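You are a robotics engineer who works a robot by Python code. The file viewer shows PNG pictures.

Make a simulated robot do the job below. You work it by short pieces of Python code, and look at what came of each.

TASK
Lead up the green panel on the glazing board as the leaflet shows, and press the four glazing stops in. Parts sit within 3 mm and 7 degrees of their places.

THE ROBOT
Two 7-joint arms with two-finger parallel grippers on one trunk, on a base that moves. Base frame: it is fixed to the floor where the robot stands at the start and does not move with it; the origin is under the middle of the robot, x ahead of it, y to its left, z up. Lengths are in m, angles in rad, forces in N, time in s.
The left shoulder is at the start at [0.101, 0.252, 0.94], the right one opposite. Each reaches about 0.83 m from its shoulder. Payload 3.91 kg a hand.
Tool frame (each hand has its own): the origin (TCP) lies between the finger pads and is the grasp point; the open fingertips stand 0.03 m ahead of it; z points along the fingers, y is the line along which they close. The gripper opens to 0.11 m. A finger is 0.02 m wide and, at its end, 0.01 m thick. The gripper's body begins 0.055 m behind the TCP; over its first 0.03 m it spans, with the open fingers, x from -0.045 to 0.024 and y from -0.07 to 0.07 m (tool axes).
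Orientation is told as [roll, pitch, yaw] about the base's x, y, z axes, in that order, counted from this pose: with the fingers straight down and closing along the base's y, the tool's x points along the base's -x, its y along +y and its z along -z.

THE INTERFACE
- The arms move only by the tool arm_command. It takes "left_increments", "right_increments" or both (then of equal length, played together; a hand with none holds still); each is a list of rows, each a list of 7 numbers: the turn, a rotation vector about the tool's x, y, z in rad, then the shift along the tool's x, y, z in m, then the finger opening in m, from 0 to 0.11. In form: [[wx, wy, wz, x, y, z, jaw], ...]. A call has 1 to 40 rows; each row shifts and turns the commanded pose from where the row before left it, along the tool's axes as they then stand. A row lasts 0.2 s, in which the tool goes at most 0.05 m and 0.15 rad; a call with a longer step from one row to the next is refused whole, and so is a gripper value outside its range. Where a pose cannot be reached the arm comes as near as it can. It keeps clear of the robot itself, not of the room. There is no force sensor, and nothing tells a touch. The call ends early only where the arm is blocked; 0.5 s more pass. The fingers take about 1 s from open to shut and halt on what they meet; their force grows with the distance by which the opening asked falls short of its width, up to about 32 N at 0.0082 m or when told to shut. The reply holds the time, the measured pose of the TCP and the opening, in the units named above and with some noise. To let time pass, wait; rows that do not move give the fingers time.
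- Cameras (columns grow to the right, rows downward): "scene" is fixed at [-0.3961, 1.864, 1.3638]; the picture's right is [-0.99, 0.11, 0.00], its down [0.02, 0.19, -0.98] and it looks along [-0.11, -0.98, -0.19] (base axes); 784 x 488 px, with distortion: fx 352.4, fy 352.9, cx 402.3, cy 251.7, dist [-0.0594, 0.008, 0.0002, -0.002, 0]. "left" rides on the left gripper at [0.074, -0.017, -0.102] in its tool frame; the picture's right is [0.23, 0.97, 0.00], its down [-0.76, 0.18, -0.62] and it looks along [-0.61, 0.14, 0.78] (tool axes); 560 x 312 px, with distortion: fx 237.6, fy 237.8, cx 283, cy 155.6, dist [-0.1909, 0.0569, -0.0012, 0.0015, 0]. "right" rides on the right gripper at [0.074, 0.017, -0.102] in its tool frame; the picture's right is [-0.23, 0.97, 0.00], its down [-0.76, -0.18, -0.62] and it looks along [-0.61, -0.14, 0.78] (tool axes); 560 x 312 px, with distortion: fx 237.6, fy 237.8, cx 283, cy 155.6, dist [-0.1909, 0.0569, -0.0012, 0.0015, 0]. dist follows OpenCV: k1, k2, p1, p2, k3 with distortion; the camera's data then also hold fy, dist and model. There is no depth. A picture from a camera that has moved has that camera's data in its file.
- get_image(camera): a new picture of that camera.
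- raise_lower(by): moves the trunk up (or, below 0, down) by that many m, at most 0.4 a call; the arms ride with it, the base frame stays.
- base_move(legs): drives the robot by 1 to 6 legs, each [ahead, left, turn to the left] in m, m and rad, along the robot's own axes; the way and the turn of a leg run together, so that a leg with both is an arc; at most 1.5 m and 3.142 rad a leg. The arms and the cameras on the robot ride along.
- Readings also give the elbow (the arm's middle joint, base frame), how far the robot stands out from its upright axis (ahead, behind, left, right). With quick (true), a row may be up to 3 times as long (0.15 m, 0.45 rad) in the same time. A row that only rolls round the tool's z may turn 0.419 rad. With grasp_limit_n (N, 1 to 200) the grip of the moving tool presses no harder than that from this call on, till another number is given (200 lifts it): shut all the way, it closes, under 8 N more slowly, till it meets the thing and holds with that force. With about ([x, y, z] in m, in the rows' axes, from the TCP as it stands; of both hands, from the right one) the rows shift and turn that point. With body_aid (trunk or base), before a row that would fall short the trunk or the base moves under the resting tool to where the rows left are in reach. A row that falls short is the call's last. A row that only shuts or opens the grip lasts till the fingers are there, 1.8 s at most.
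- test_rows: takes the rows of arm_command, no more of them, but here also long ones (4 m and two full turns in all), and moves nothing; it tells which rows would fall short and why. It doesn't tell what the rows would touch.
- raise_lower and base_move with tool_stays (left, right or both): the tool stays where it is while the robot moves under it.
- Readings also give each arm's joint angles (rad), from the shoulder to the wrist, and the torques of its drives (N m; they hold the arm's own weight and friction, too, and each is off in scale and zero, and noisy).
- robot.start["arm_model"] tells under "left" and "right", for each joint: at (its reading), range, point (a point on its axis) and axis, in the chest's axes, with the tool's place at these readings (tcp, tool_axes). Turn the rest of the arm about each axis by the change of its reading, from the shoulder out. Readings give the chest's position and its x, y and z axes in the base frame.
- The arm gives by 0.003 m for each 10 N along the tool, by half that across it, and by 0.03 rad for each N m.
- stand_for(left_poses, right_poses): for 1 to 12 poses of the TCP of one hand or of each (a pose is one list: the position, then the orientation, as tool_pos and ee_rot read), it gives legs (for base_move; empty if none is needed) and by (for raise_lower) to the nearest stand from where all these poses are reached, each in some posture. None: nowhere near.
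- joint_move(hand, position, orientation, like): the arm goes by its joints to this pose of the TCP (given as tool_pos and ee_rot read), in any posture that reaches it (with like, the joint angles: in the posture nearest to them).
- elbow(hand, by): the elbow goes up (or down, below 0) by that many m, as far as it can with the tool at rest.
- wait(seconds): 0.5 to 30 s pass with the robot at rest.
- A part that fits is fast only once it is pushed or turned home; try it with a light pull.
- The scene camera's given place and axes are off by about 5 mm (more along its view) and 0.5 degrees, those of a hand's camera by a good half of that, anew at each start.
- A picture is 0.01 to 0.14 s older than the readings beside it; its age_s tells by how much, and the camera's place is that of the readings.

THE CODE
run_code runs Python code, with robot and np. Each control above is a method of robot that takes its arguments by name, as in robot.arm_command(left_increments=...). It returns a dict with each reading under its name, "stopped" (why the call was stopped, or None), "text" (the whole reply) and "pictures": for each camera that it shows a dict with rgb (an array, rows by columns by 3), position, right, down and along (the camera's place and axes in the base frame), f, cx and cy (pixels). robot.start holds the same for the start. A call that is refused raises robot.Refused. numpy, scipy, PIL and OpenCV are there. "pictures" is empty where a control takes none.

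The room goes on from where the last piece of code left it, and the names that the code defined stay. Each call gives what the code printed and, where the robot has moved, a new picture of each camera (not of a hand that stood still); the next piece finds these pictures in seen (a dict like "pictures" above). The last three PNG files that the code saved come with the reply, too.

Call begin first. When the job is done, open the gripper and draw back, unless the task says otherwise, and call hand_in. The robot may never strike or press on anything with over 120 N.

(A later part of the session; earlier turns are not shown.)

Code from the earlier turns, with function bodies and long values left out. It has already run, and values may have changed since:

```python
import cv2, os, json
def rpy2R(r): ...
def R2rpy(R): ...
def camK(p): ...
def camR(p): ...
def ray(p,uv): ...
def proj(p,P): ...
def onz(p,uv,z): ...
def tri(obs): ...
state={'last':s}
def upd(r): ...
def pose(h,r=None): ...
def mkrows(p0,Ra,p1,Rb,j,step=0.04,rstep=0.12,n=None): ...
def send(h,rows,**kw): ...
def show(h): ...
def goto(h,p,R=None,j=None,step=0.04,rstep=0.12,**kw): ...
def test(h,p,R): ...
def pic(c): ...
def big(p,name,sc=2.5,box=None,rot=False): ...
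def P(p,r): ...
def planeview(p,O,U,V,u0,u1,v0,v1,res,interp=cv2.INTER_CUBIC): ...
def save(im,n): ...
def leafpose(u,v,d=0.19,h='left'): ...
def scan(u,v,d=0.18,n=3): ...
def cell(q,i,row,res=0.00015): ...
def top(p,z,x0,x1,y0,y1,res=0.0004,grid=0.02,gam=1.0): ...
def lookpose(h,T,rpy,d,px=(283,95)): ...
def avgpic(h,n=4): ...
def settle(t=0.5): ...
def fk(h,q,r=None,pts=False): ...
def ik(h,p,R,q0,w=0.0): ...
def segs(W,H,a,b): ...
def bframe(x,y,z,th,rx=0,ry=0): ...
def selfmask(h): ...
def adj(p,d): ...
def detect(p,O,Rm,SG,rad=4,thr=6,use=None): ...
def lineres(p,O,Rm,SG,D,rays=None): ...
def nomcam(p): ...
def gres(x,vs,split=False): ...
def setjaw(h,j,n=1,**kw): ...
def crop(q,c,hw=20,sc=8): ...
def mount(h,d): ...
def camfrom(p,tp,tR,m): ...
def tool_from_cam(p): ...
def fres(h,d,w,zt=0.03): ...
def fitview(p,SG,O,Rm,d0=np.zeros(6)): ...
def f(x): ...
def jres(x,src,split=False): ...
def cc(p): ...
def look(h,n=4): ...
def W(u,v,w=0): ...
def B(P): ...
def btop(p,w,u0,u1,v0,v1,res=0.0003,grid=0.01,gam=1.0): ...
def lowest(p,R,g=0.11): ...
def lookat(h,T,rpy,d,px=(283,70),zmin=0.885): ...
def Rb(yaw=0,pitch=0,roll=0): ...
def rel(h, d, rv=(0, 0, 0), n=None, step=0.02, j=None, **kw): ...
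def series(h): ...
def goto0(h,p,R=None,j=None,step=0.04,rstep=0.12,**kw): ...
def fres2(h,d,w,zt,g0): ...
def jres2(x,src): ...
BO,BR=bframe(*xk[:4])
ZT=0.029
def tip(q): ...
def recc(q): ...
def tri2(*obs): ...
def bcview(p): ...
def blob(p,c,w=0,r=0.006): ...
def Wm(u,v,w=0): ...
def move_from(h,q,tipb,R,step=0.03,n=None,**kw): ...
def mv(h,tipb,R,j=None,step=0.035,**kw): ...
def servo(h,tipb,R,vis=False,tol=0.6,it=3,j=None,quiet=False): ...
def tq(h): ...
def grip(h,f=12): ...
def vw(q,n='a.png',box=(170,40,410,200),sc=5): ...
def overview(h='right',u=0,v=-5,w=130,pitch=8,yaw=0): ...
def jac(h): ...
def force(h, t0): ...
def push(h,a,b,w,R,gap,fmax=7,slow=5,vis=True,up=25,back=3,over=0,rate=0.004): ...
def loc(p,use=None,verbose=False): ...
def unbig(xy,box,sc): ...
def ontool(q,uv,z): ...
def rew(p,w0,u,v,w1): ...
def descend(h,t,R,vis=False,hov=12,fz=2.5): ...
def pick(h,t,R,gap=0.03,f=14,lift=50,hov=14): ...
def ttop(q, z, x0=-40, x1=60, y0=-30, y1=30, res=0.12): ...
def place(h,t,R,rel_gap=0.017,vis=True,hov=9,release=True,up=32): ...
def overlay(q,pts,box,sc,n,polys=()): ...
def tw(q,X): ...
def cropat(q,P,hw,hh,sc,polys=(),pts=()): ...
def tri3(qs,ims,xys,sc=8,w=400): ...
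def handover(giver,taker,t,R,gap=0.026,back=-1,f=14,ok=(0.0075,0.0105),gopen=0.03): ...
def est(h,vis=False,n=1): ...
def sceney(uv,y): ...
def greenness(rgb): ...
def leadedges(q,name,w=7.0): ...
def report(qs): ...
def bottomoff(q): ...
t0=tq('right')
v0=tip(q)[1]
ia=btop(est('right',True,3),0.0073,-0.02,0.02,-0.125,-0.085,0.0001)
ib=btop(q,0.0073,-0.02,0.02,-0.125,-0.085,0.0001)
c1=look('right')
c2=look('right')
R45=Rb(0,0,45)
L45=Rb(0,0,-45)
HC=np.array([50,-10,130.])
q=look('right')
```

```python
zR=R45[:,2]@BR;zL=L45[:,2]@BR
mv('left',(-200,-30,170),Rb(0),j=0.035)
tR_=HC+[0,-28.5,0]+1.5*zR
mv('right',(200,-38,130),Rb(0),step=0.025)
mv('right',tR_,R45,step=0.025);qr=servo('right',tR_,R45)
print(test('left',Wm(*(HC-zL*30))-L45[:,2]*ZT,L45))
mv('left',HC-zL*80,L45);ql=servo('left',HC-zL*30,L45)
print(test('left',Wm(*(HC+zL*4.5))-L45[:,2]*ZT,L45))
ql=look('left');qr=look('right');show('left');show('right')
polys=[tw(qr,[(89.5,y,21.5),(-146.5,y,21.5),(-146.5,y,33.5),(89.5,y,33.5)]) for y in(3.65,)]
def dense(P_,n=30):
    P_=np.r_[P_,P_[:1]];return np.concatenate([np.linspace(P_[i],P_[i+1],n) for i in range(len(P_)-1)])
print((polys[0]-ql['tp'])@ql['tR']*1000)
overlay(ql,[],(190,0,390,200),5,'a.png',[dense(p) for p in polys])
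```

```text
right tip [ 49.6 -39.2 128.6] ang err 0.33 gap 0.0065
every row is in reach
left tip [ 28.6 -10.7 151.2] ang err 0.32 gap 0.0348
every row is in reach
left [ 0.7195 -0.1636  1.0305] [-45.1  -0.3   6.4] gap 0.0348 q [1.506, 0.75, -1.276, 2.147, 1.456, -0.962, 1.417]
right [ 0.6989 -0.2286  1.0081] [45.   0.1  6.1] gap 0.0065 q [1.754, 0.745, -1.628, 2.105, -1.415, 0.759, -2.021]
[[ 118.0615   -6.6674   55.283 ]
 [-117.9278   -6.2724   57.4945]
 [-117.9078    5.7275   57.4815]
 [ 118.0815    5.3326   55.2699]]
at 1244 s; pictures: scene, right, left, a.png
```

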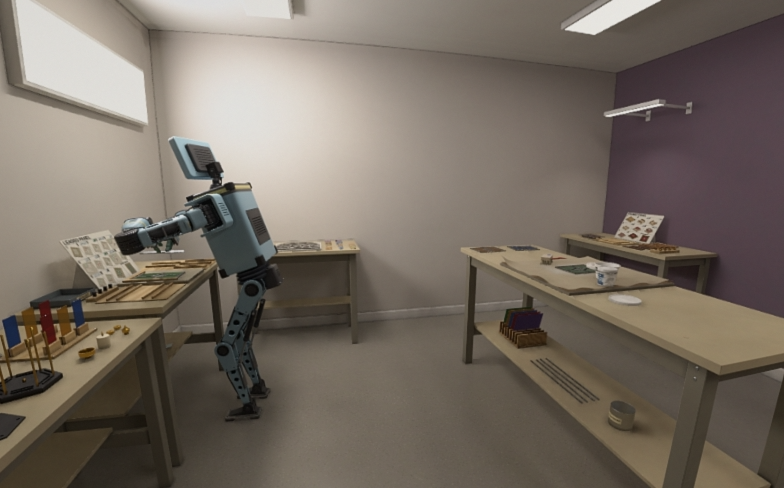

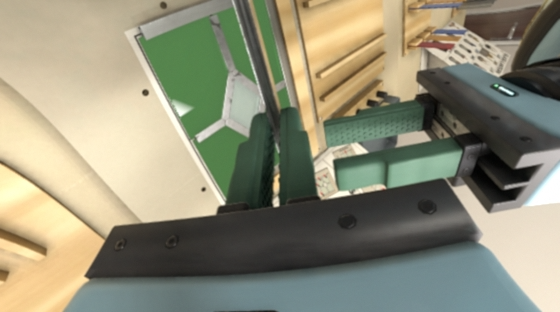

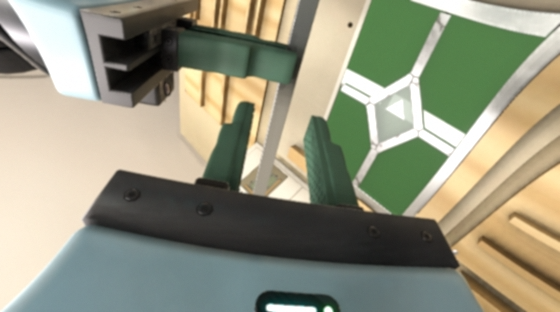

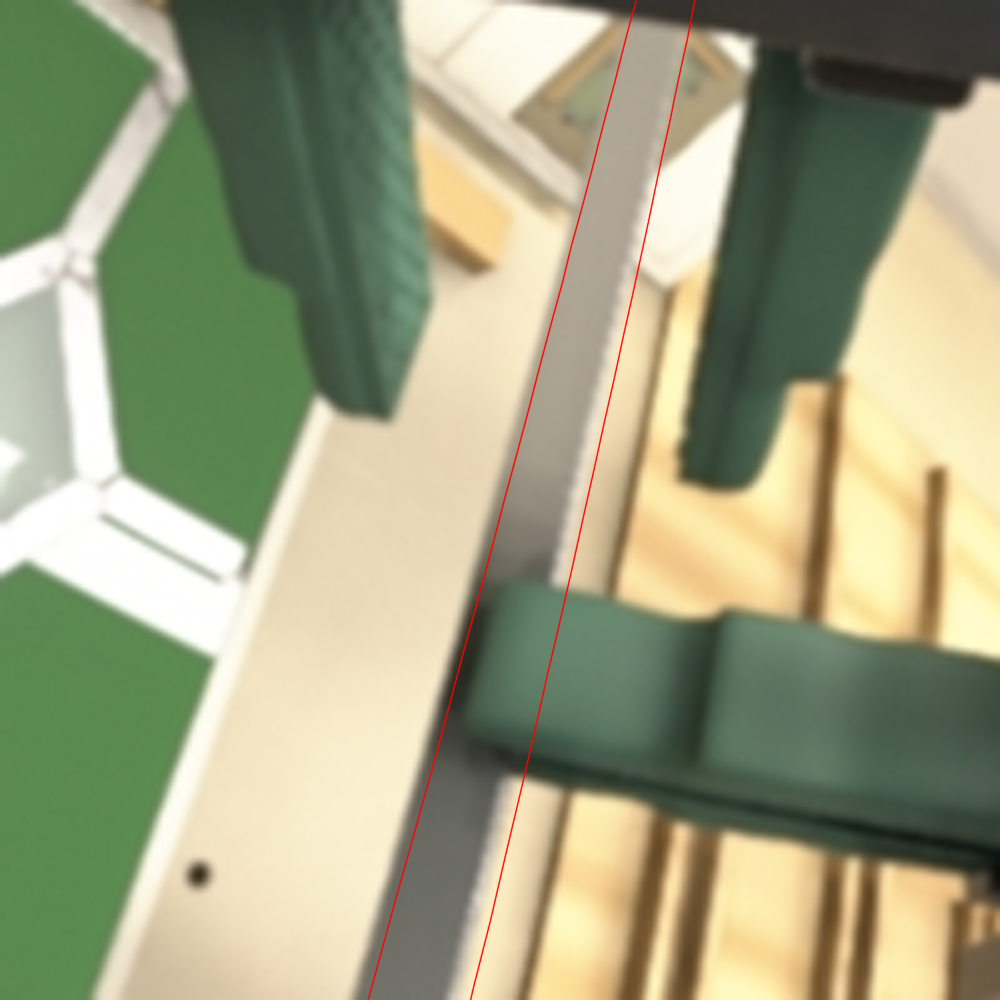

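```python
yL=L45[:,1]@BR
tg=tip(ql)+35.5*zL+1.0*yL
setjaw('left',0.028)
servo('left',tg-12*zL,L45,it=1);ql=servo('left',tg,L45)
ql=look('left');qr=look('right')
print('left tip in right frame',((ql['tp']+ql['tR'][:,2]*ZT)-qr['tp'])@qr['tR']*1000)
ia=overlay(qr,tw(ql,[(a,b,29) for a in(-9.7,9.7) for b in(-15,15)]),(210,60,370,200),4,None)
ib=overlay(ql,[],(210,60,370,200),4,None);save(np.hstack([ia,ib]),'a.png')
```

```text
left tip [ 45.2  -9.6 133.6] ang err 0.43 gap 0.0283
left tip [ 52.2 -10.4 126.6] ang err 0.60 gap 0.0283
left tip in right frame [-28.9035  -3.182   28.7805]
at 1247 s; pictures: scene, left, a.png
```

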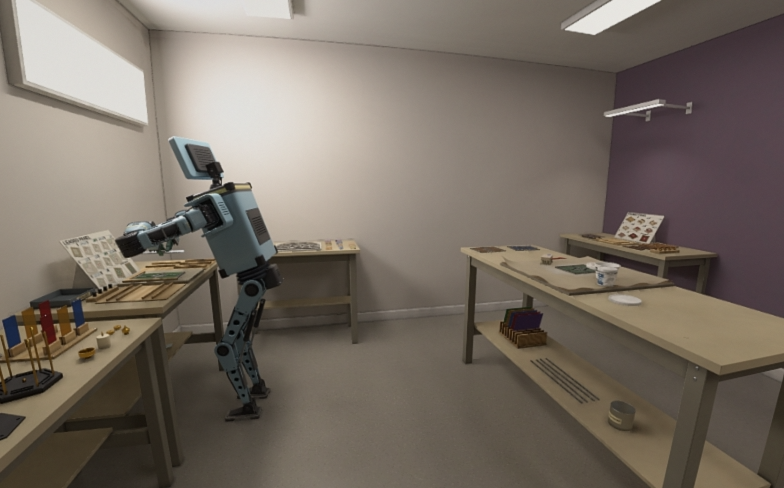

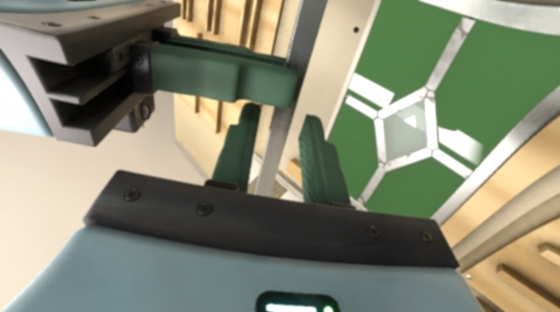

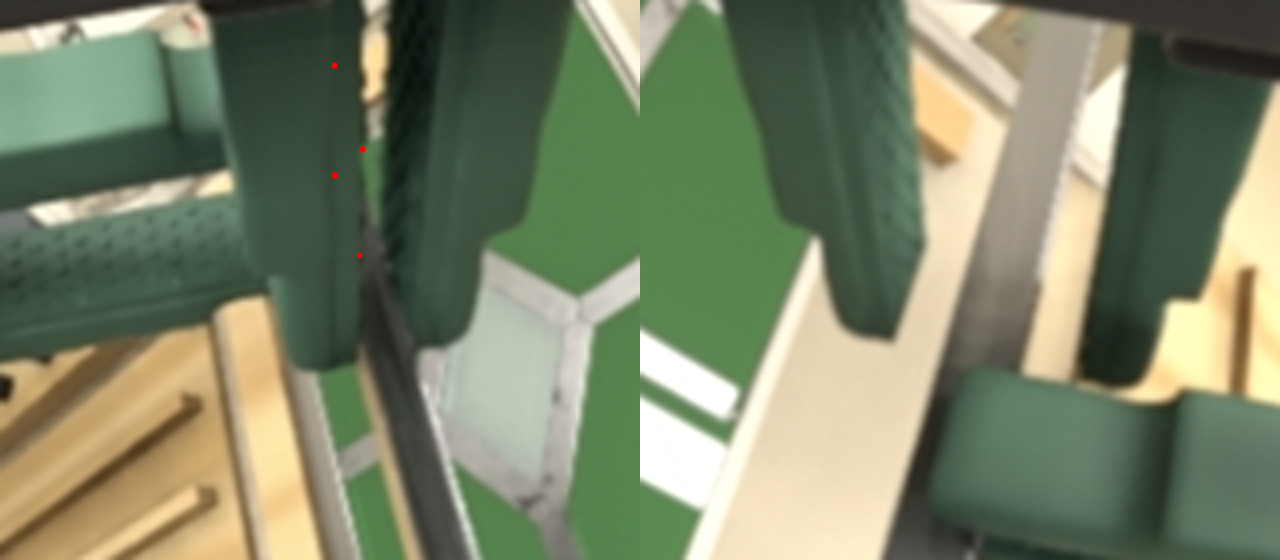

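```python
rel('left',BR@zL*0.0017);ql=look('left');qr=look('right')
print(((ql['tp']+ql['tR'][:,2]*ZT)-qr['tp'])@qr['tR']*1000)
t0=tq('left');grip('left',16);print(force('left',t0))
g=state['last']['left_finger_gap']
if 0.010<g<0.013:
    setjaw('right',0.022);rel('right',-BR@zR*0.02,step=0.01);rel('right',-BR@zR*0.06)
    mv('right',(330,-40,150),Rb(0),j=0.05)
    mv('left',(105,-5,70),Rb(0),step=0.02)
    print(state['last']['left_finger_gap'])
q=look('left');save(ttop(q,21.5,-70,85,-25,25,res=0.22),'a.png')
```

```text
[-29.4832  -4.7663  27.857 ]
gap 0.0115
[ 0.2  0.4 -0.1]
0.0115
at 1255 s; pictures: scene, right, left, a.png
```

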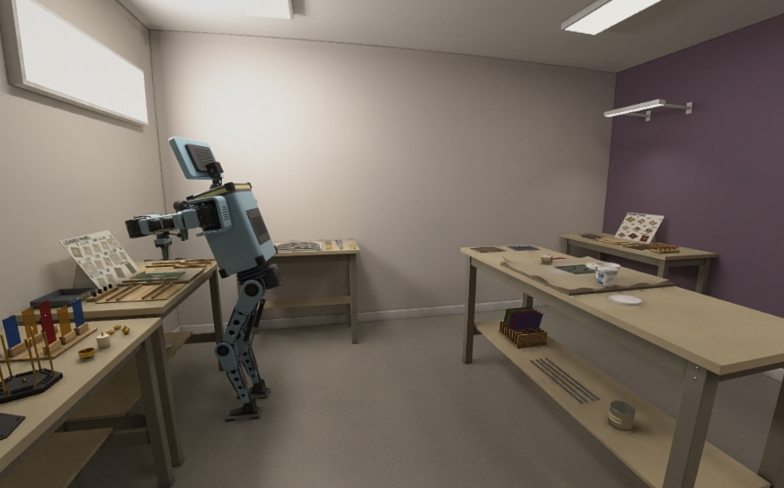

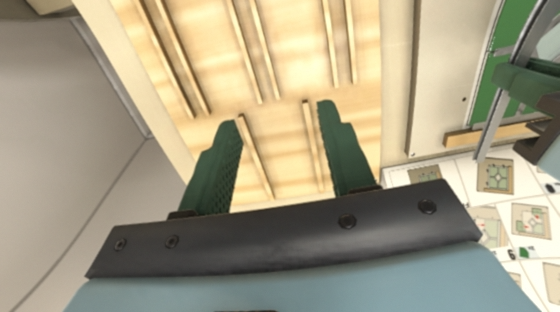

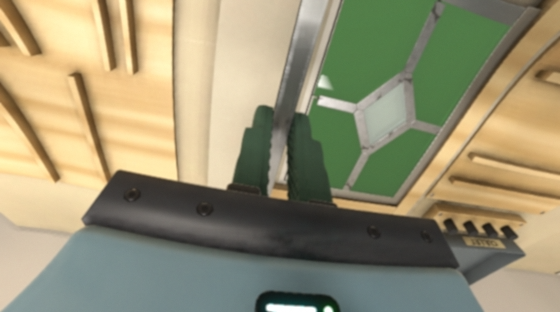

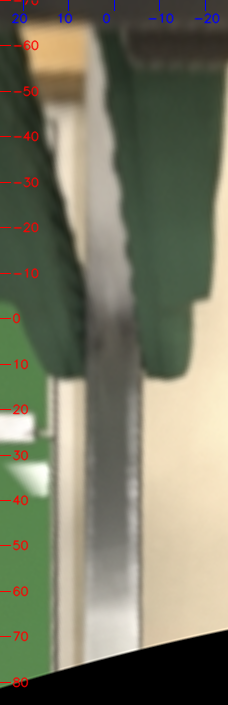

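```python
HUSE=[0,1]
mv('left',(99,-5,30),Rb(0))
place('left',(99,-5,0.2),Rb(0),rel_gap=0.019,hov=12)
mv('left',(99,-142,40),Rb(0),j=0.0);settle(0.6)
q=est('left',True,3);save(btop(q,0.007,0.03,0.14,-0.16,-0.06,0.0002),'a.png')
q=push('left',(99,-141),(99,-126.5),0.8,Rb(0),0.0,fmax=2.5,slow=6)
q=overview('left',70,-10,120,pitch=0)
save(btop(q,0.007,0.0,0.14,-0.14,0.135,0.0003),'b.png')
```

```text
left tip [99.9 -4.9 12.5] ang err 0.54 gap 0.0115
[98.5 -5.7  3.8] [ 0.5  0.1 -0.8]
[100.4  -5.    0.5] [-0.  -0.1  0.3]
left tip [  99.3 -141.1    1.4] ang err 0.34 gap 0.0
   [  98.9 -134.     0.4] [ 0.4  0.2 -1.5]
   [  99.5 -133.6    0.6] [ 0.5  0.5 -0.9]
   [  98.5 -130.8    1.4] [0.1 0.1 0.9]
   [ 100.4 -130.8    0.5] [ 0.   0.6 -1.4]
   [  99.3 -128.1    0.2] [ 0.6  0.2 -0.2]
   [  99.1 -127.3    1.9] [ 0.2  1.4 -1.2]
   [  98.9 -126.6    1.1] [ 0.9  4.9 -2.7]
at 1275 s; pictures: scene, left, a.png, b.png
```

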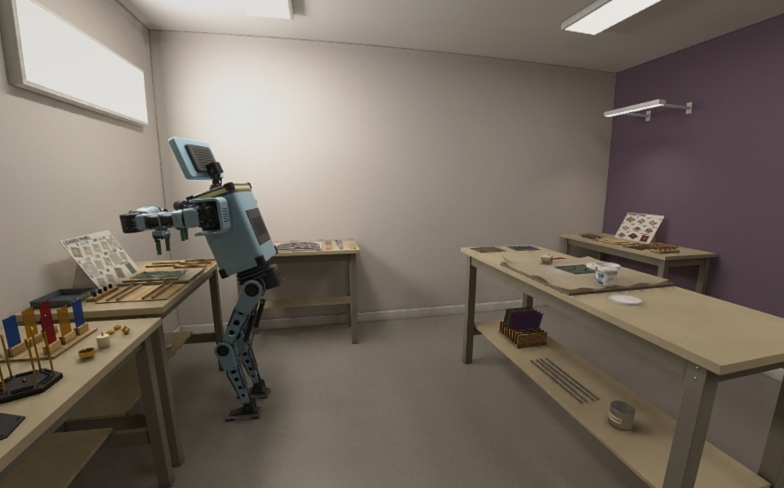

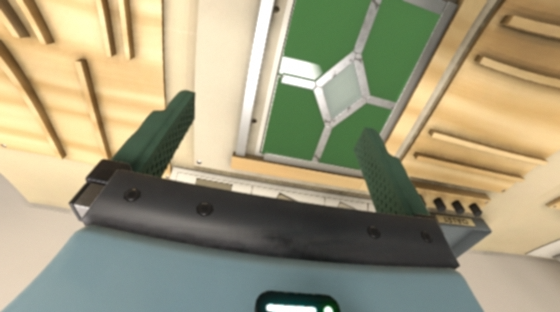

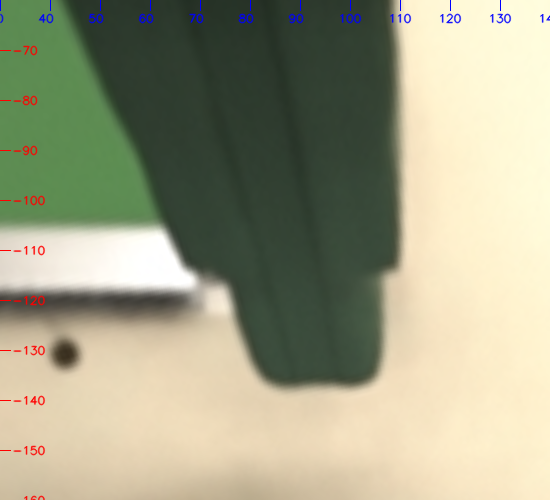

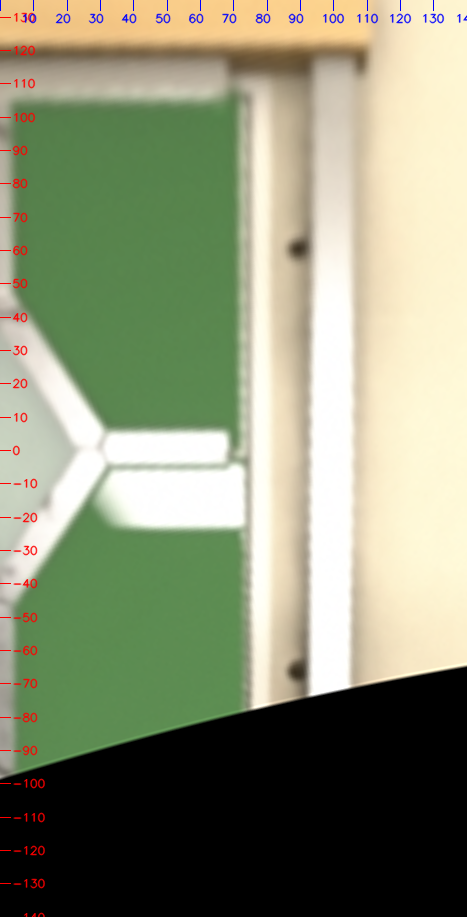

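```python
mv('left',(-260,-20,150),Rb(0))
mv('right',(122,0,50),Rb(-90),j=0.09);settle(0.5)
q=push('right',(122,0),(90,0),0.5,Rb(-90),0.09,fmax=3.5,slow=8)
HUSE=[0,1,2,3]
MQ=[]
for a in[(10,0,120,10,-90),(0,-40,120,14,0),(20,0,100,5,0)]:
    mv('right',a[:3],Rb(a[4],a[3]),j=0.11);settle();q=look('right');l=loc(q,verbose=True);MQ.append(l or q)
report(MQ)
save(btop(MQ[0],0.007,-0.1,0.11,-0.14,0.135,0.0003),'a.png')
```

```text
right tip [121.7  -0.3  -0.2] ang err 0.29 gap 0.0902
   [106.5   0.7   1. ] [0.  0.2 0.1]
   [97.7  0.2  2. ] [-0.5  0.3  0.4]
   [97.7  0.8 -0.7] [-0.8 -0.3 -0.7]
   [95.1 -2.   2.1] [-0.1  0.2  1.3]
   [93.9  0.7 -0.1] [0.2 0.2 1.2]
   [92.3  0.   0. ] [-0.3 -0.1  0.3]
   [91.8  0.5  0.2] [-0.2  0.1  1. ]
   [90.  -0.  -0.1] [-2.9 -0.8  0.9]
loc n 0 holes 3 res 0.224 shift mm [ 0.32 -0.3   0.51]
loc n 0 holes 3 res 0.081 shift mm [-0.   -0.15  0.3 ]
loc n 0 holes 2 res 0.033 shift mm [ 0.28 -0.36 -0.08]
 topspoke [ 1. -0.]   -1.0  -0.3   |  -1.1  -0.5   |  -1.0  -0.6   |
 botspoke [1. 0.]   -0.0   0.2   |  -0.2   0.3   |  -0.2   0.2   |
   Lspoke [0. 1.]    0.9   1.5   |     -   1.5   |   0.7   1.1   |
   Rspoke [-0.  1.]    0.9   1.5   |     -   1.8   |   0.7     -   |
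       TL [ 0.8 -0.5]   -1.1     -   |  -1.4     -   |  -1.1     -   |
       TR [0.8 0.5]      -   0.4   |     -   0.6   |     -   0.4   |
       BL [0.8 0.5]    0.3     -   |   0.0     -   |   0.4     -   |
       BR [ 0.8 -0.5]      -  -0.5   |     -  -0.3   |     -  -0.6   |
      top [-0.  1.]    0.3     -   |      --       |  -0.9     -   |
   bottom [-0.  1.]      -   0.3   |     -   0.5   |      --       |
     left [ 1. -0.]      -  -0.2   |     -  -0.1   |     -   0.2   |
    right [ 1. -0.]   -0.7     -   |  -0.7     -   |  -0.6     -   |
at 1298 s; pictures: scene, right, left, a.png
```

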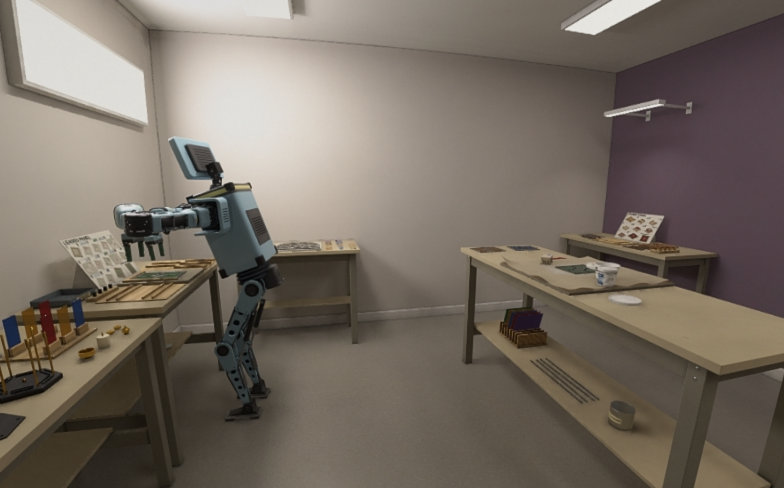

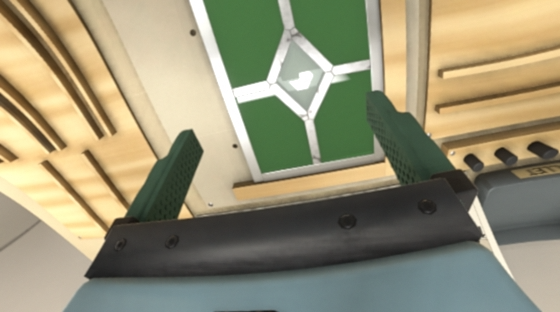

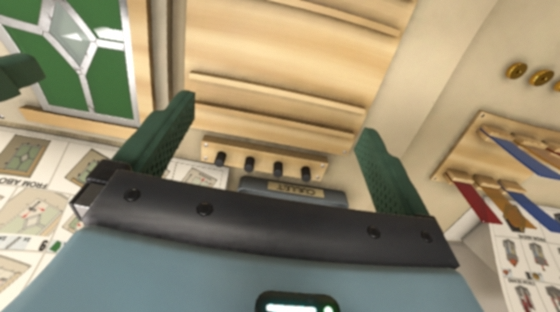

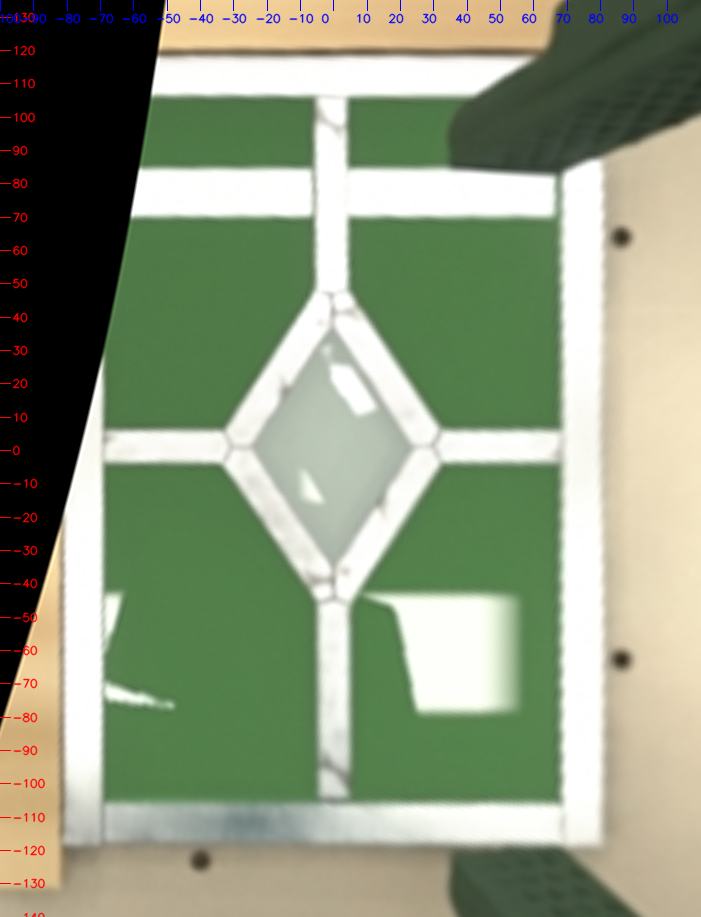

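```python
mv('right',(330,-40,150),Rb(0))
mv('left',(-247,160,70),Rb(0,12),j=0.11);settle();s1=look('left')
mv('left',(-247,130,45),Rb(0,-25));settle();s2=look('left')
save(np.vstack([btop(q,0.020,-0.36,-0.18,0.115,0.175,0.00014) for q in(s1,s2)]),'a.png')
print(B(s1['position']),B(s2['position']))
```

```text
[-0.2317  0.1135  0.2158] [-0.2326  0.0043  0.1354]
at 1305 s; pictures: scene, right, left, a.png
```

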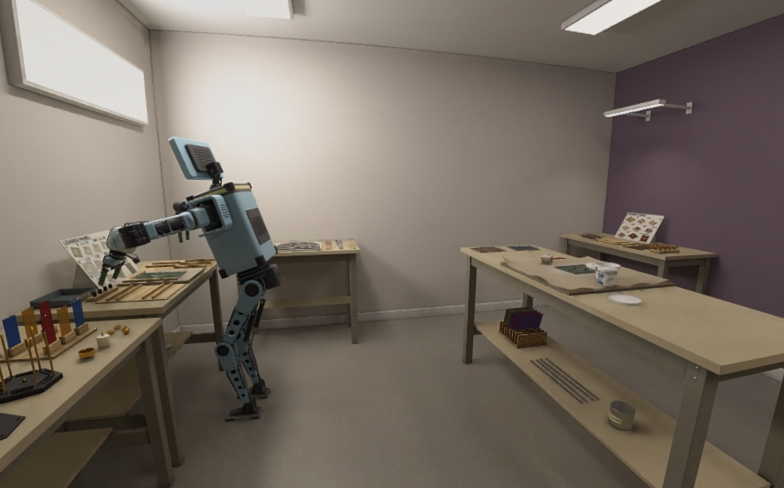

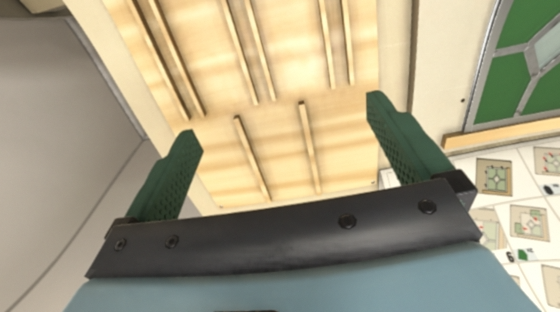

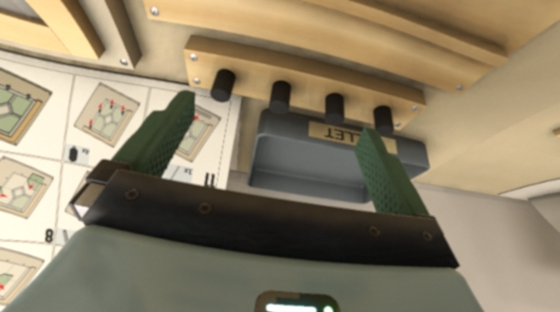

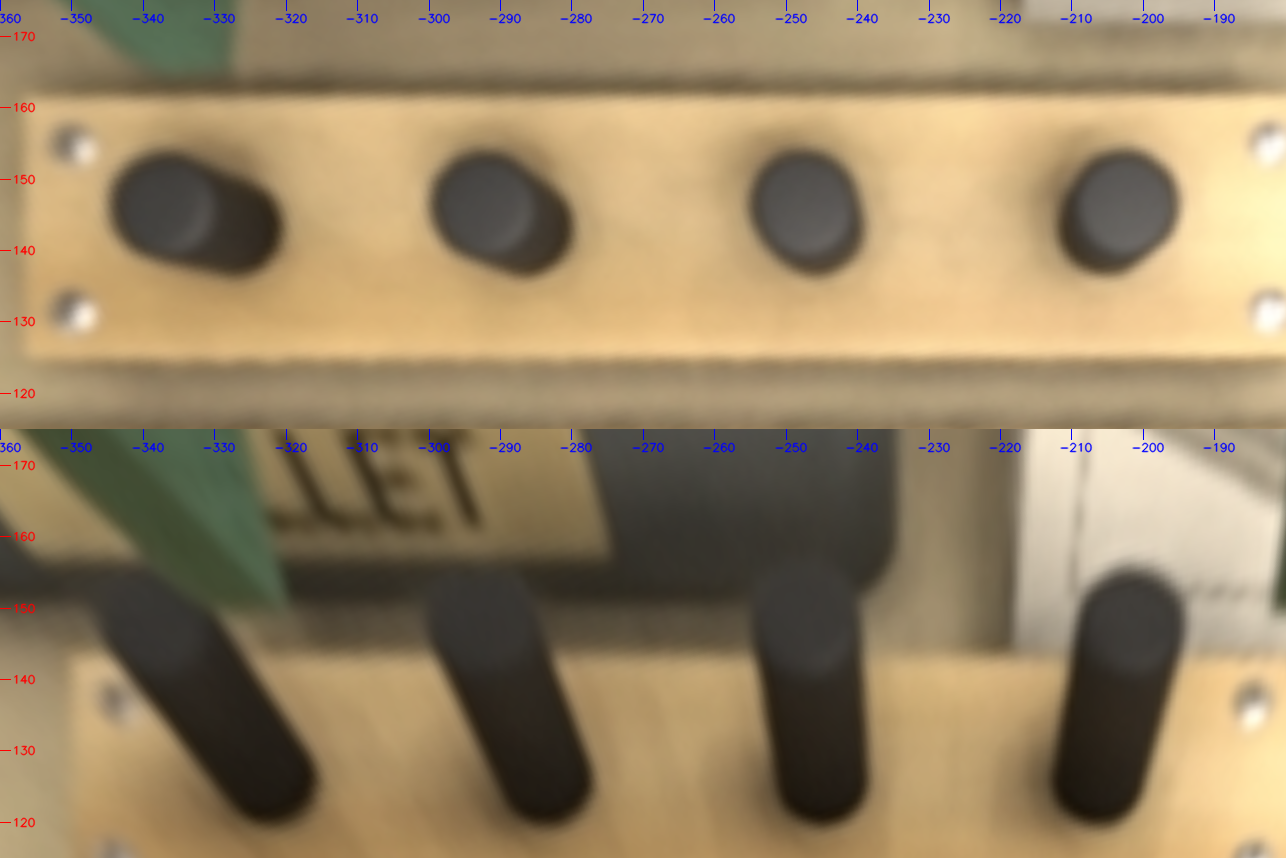

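```python
q=look('left')
print(q.keys())
print(tip(q))
save(q['rgb'],'a.png')
```

```text
dict_keys(['position', 'right', 'down', 'along', 'f', 'cx', 'cy', 'fy', 'dist', 'model', 'age_s', 'rgb', 'hand', 'tp', 'tR', 'gap', 'q'])
[-247.5369  131.0438   45.6352]
at 1305 s; pictures: a.png
```

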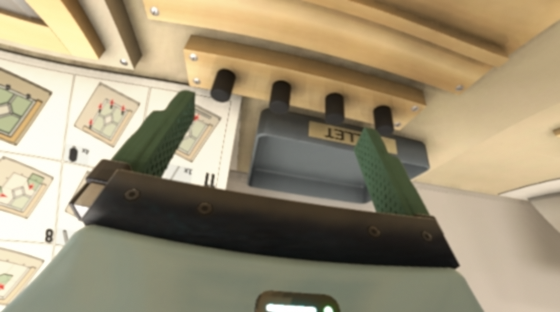

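```python
qa=q
mv('left',(-202.5,146.5,48),Rb(0),j=0.04)
qb=servo('left',(-202.5,146.5,48),Rb(0))
qb=look('left')
save(np.vstack([btop(qa,0.0205,-0.27,-0.17,0.12,0.175,0.00015),btop(qb,0.0205,-0.27,-0.17,0.12,0.175,0.00015)]),'a.png')
save(cv2.resize(qb['rgb'],None,fx=2,fy=2,interpolation=cv2.INTER_CUBIC)[::-1,::-1],'b.png')
```

```text
left tip [-202.5  146.8   47.6] ang err 0.18 gap 0.0796
at 1307 s; pictures: scene, left, a.png, b.png
```

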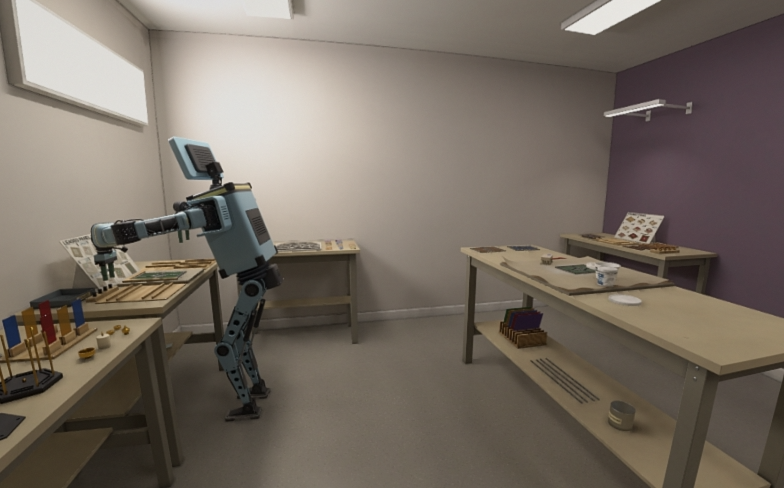

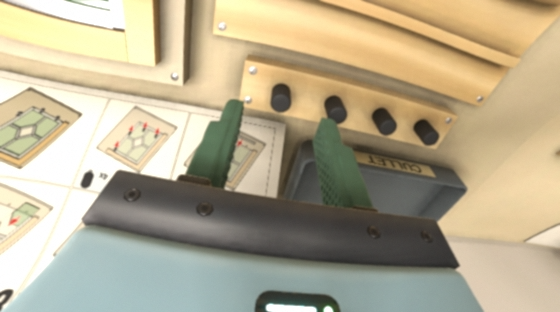

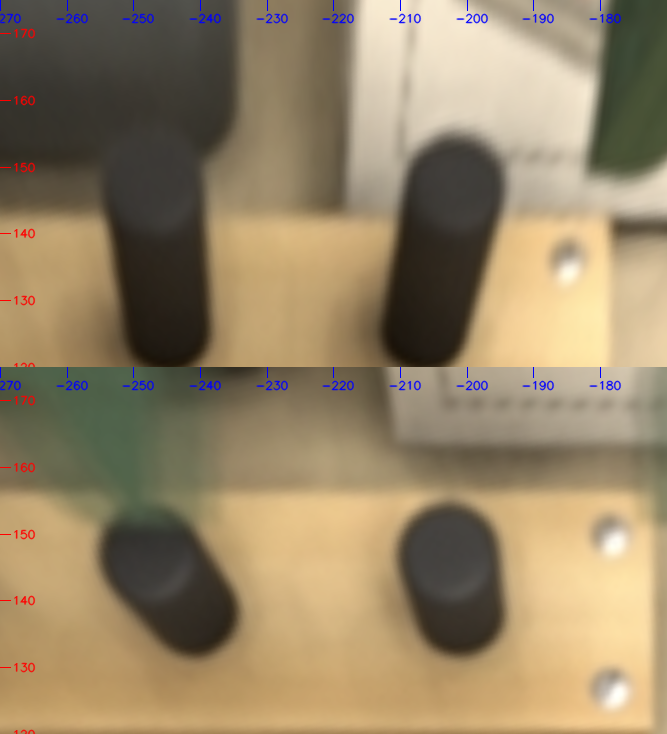

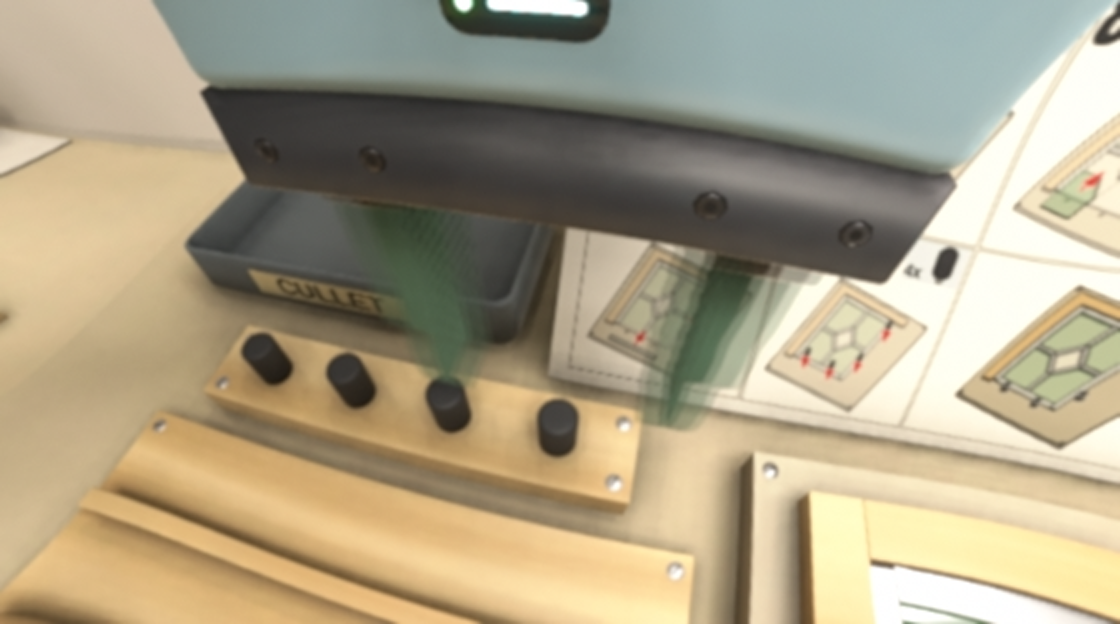

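```python
setjaw('left',0.03)
pick('left',(-202.5,147.2,9),Rb(0),gap=0.03,f=20,lift=0,hov=16)
q=state['gq']
save(cv2.resize(q['rgb'][40:200,180:400],None,fx=4,fy=4,interpolation=cv2.INTER_CUBIC)[::-1,::-1],'b.png')
t0=tq('left')
for i in range(4):
    rel('left',BR@np.array([0,0,0.003]),step=0.003);qq=look('left',1);print(tip(qq).round(1),force('left',t0),state['last']['left_finger_gap'])
qq=look('left')
save(cv2.resize(qq['rgb'][40:200,180:400],None,fx=4,fy=4,interpolation=cv2.INTER_CUBIC)[::-1,::-1],'c.png')
```

```text
down at [-202.2  146.3    8.9] F [ 0.1 -0.6  2. ]
gap 0.0149
gripped at [-202.8  147.5    8.9]
[-202.9  146.8   12.7] [ 0.1 -0.3  1.3] 0.0149
[-202.5  146.8   15.6] [-0.3 -0.2 -0.4] 0.0149
[-202.8  146.6   18.3] [ 0.1 -0.4  1.4] 0.0149
[-202.8  146.3   20.9] [-0.1 -2.1  2. ] 0.0149
at 1315 s; pictures: scene, left, b.png, c.png
```

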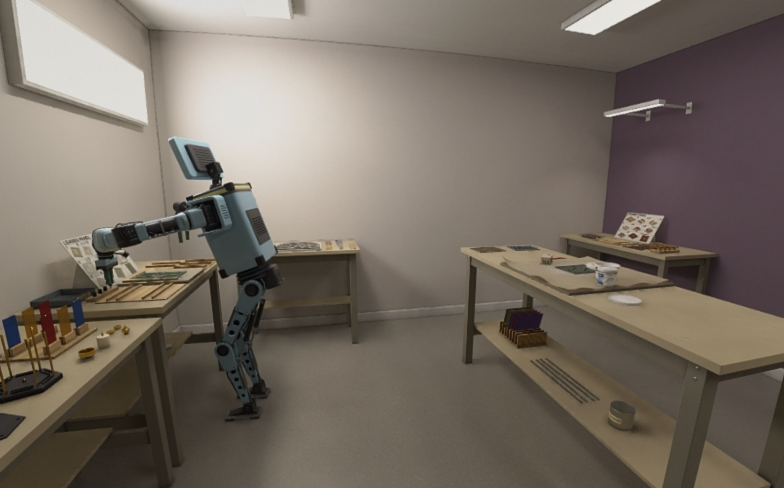

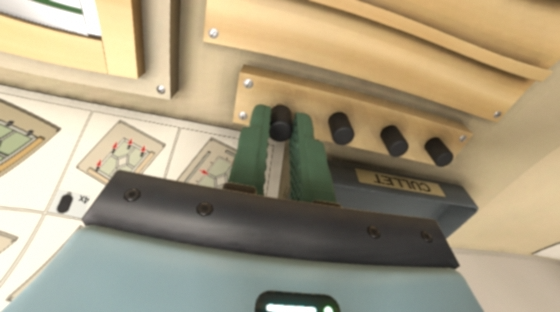

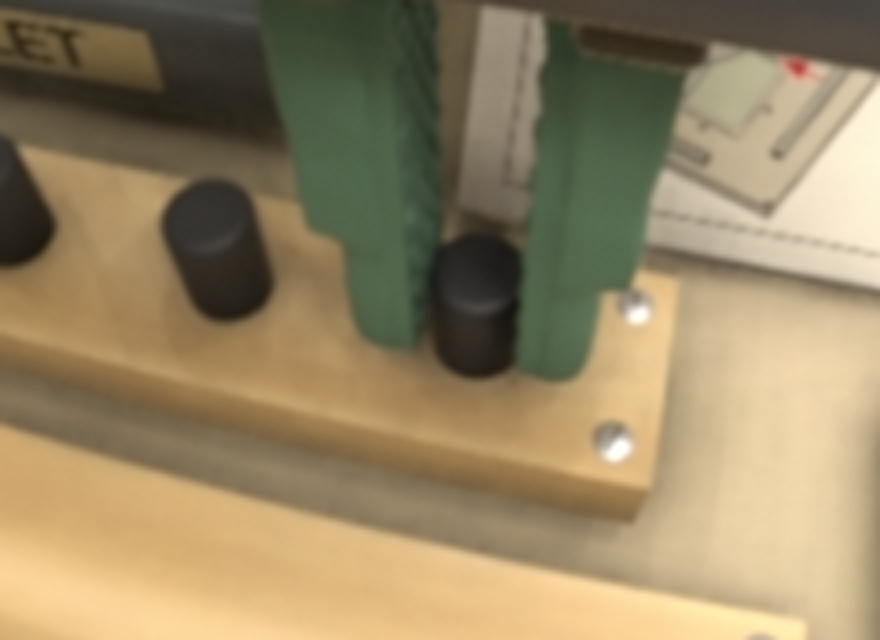

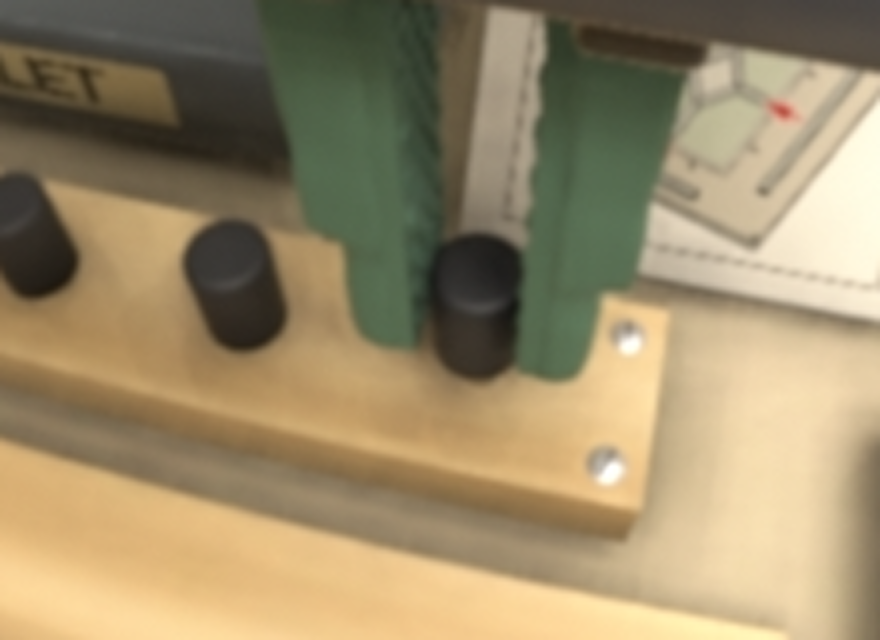

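```python
rel('left',BR@np.array([0,0,0.012]),step=0.004)
rel('left',BR@np.array([0,0,0.04]),step=0.02)
qq=look('left');print(tip(qq),state['last']['left_finger_gap'])
save(cv2.resize(qq['rgb'][40:200,180:400],None,fx=4,fy=4,interpolation=cv2.INTER_CUBIC)[::-1,::-1],'c.png')
RR=Rb(0,0,90)
print(RR.T@BR)
for tp_,R_ in [((60,-60,150),RR),((80,-60,130),RR)]:
    print(test('right',Wm(*tp_)-R_@np.array([0,0,ZT]),R_))
```

```text
[-205.1487  145.1527   74.1504] 0.0149
[[ 0. -1.  0.]
 [-0.  0.  1.]
 [-1.  0. -0.]]
every row is in reach
every row is in reach
at 1318 s; pictures: scene, left, c.png
```

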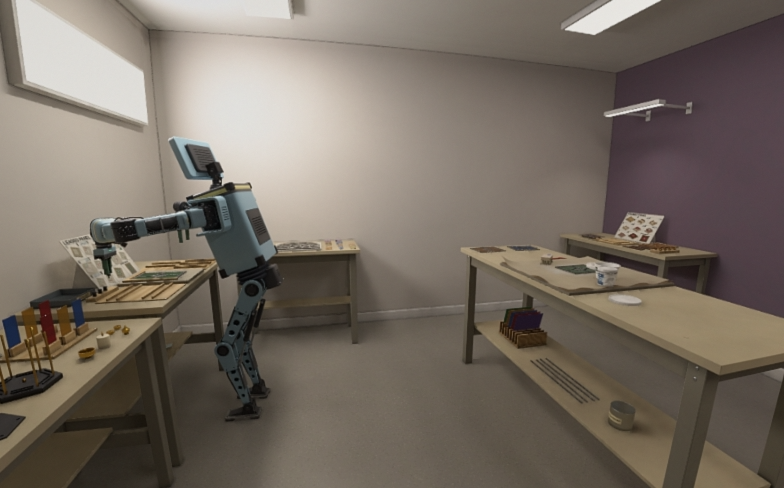

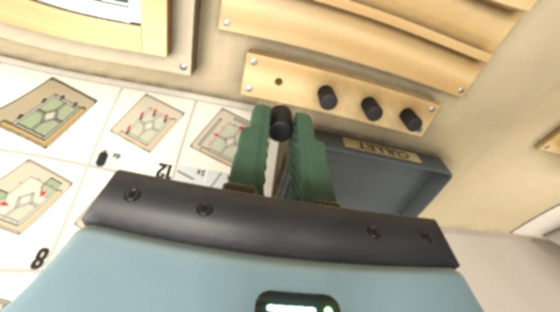

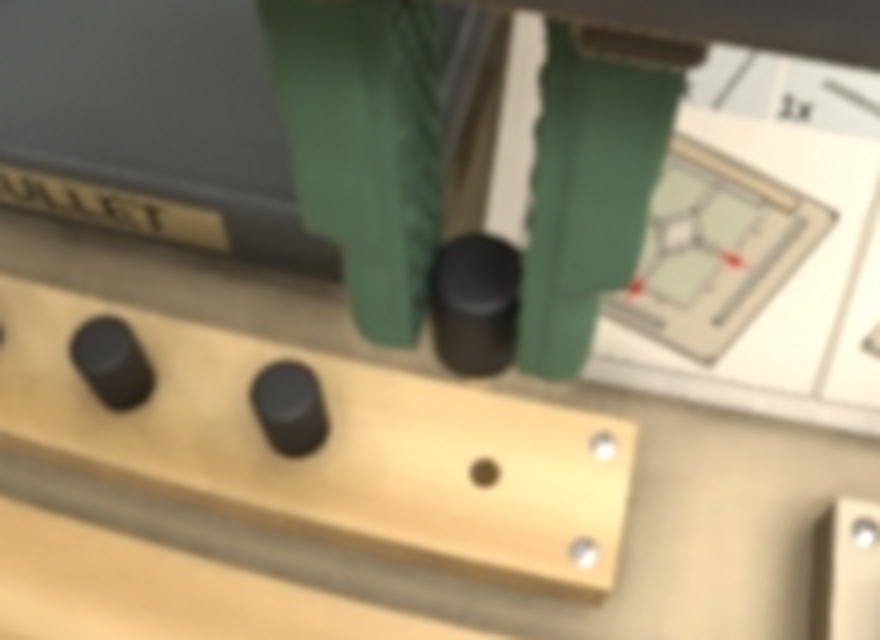

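```python
mv('left',(-150,20,175),Rb(0))
mv('left',(0,-70,175),Rb(0))
mv('right',(200,-70,160),RR,j=0.11)
mv('right',(60,-70,160),RR)
settle()
ql=look('left');qr=look('right')
print(tip(ql),tip(qr))
save(cv2.resize(qr['rgb'],None,fx=2,fy=2,interpolation=cv2.INTER_CUBIC),'b.png')
def sideview(ql,qr,res=0.1):
    # plane through the left tool axis, facing the right camera
    c=(qr['position']-ql['tp'])@ql['tR'];n=np.array([c[0],c[1],0]);n/=np.linalg.norm(n)
    ex=ql['tR']@np.cross(n,[0,0,1.]);ez=ql['tR'][:,2]
    print('cam in tool',(c*1000).round(1),'ex tool',np.cross(n,[0,0,1.]).round(2))
    im=planeview(qr,ql['tp'],ex,-ez,-0.03,0.03,-0.065,0.0,res/1000).copy()
    for z in range(0,65,5):
        r=int(round(z/res));cv2.line(im,(0,r),(10,r),(255,0,0),1);cv2.putText(im,'%d'%z,(12,r+4),0,0.4,(255,0,0),1,cv2.LINE_AA)
    for x in range(-25,30,5):
        c_=int(round((x+30)/res));cv2.line(im,(c_,0),(c_,10),(0,0,255),1);cv2.putText(im,'%d'%x,(c_-10,22),0,0.4,(0,0,255),1,cv2.LINE_AA)
    return im
save(sideview(ql,qr),'a.png')
```

```text
[ -0.7167 -68.512  177.8204] [ 61.7012 -70.3554 161.362 ]
cam in tool [  75.3 -193.2   24.9] ex tool [-0.93 -0.36  0.  ]
at 1326 s; pictures: scene, right, left, b.png, a.png
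```

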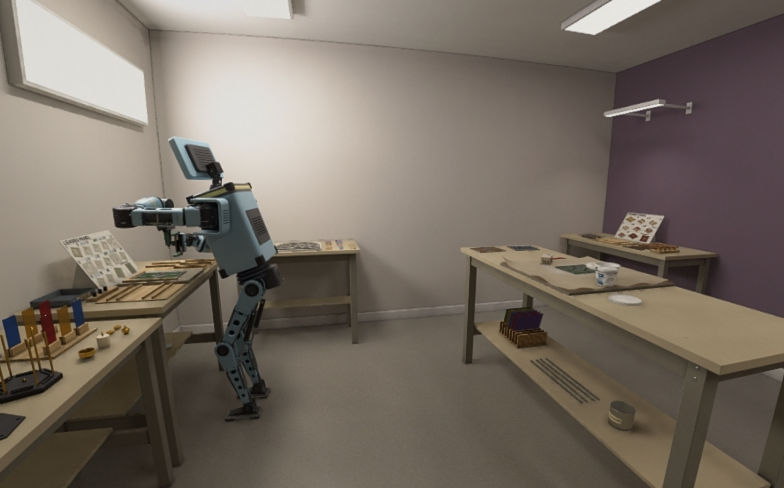

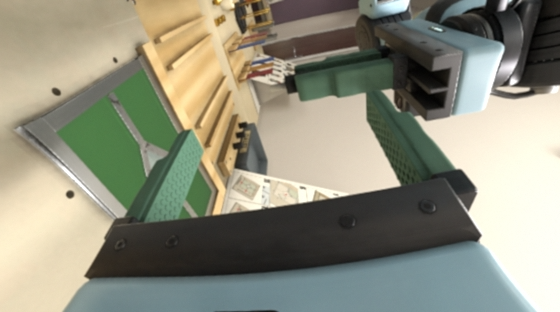

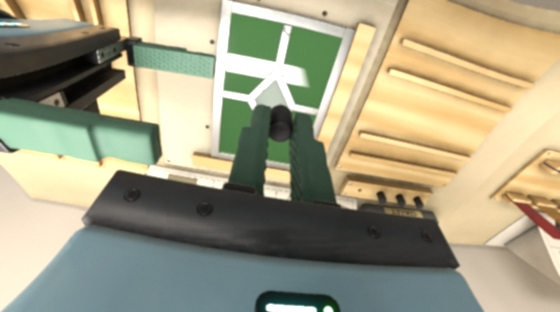

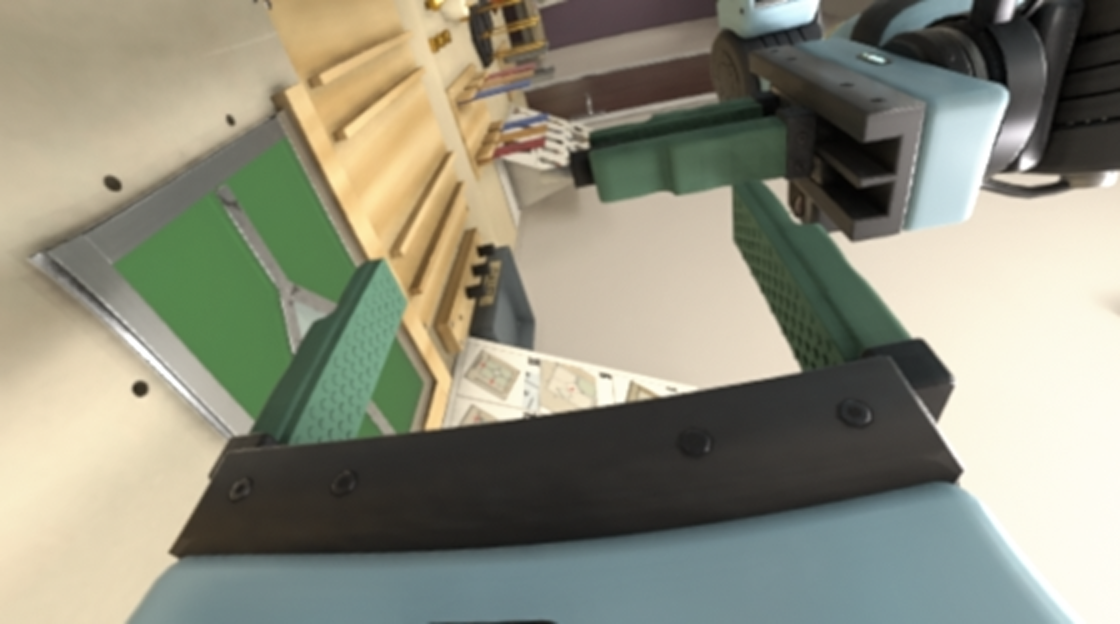

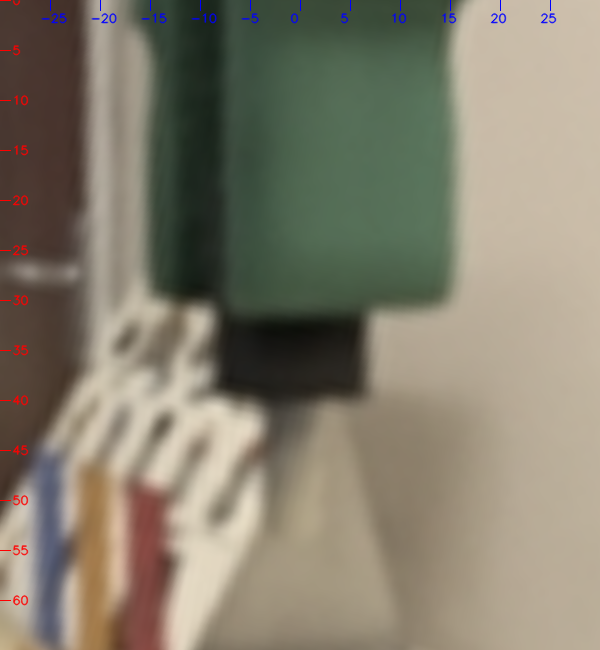

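```python
mv('left',(0,-45,190),Rb(0))
settle()
ql=look('left');qr=look('right',8)
print(tip(ql),tip(qr))
save(cv2.resize(qr['rgb'],None,fx=2,fy=2,interpolation=cv2.INTER_CUBIC),'b.png')
save(sideview(ql,qr),'a.png')
```

```text
[ -0.3376 -44.9646 190.1611] [ 61.7018 -70.3568 161.351 ]
cam in tool [ 100.7 -192.1   37.3] ex tool [-0.89 -0.46  0.  ]
at 1327 s; pictures: scene, left, b.png, a.png
```

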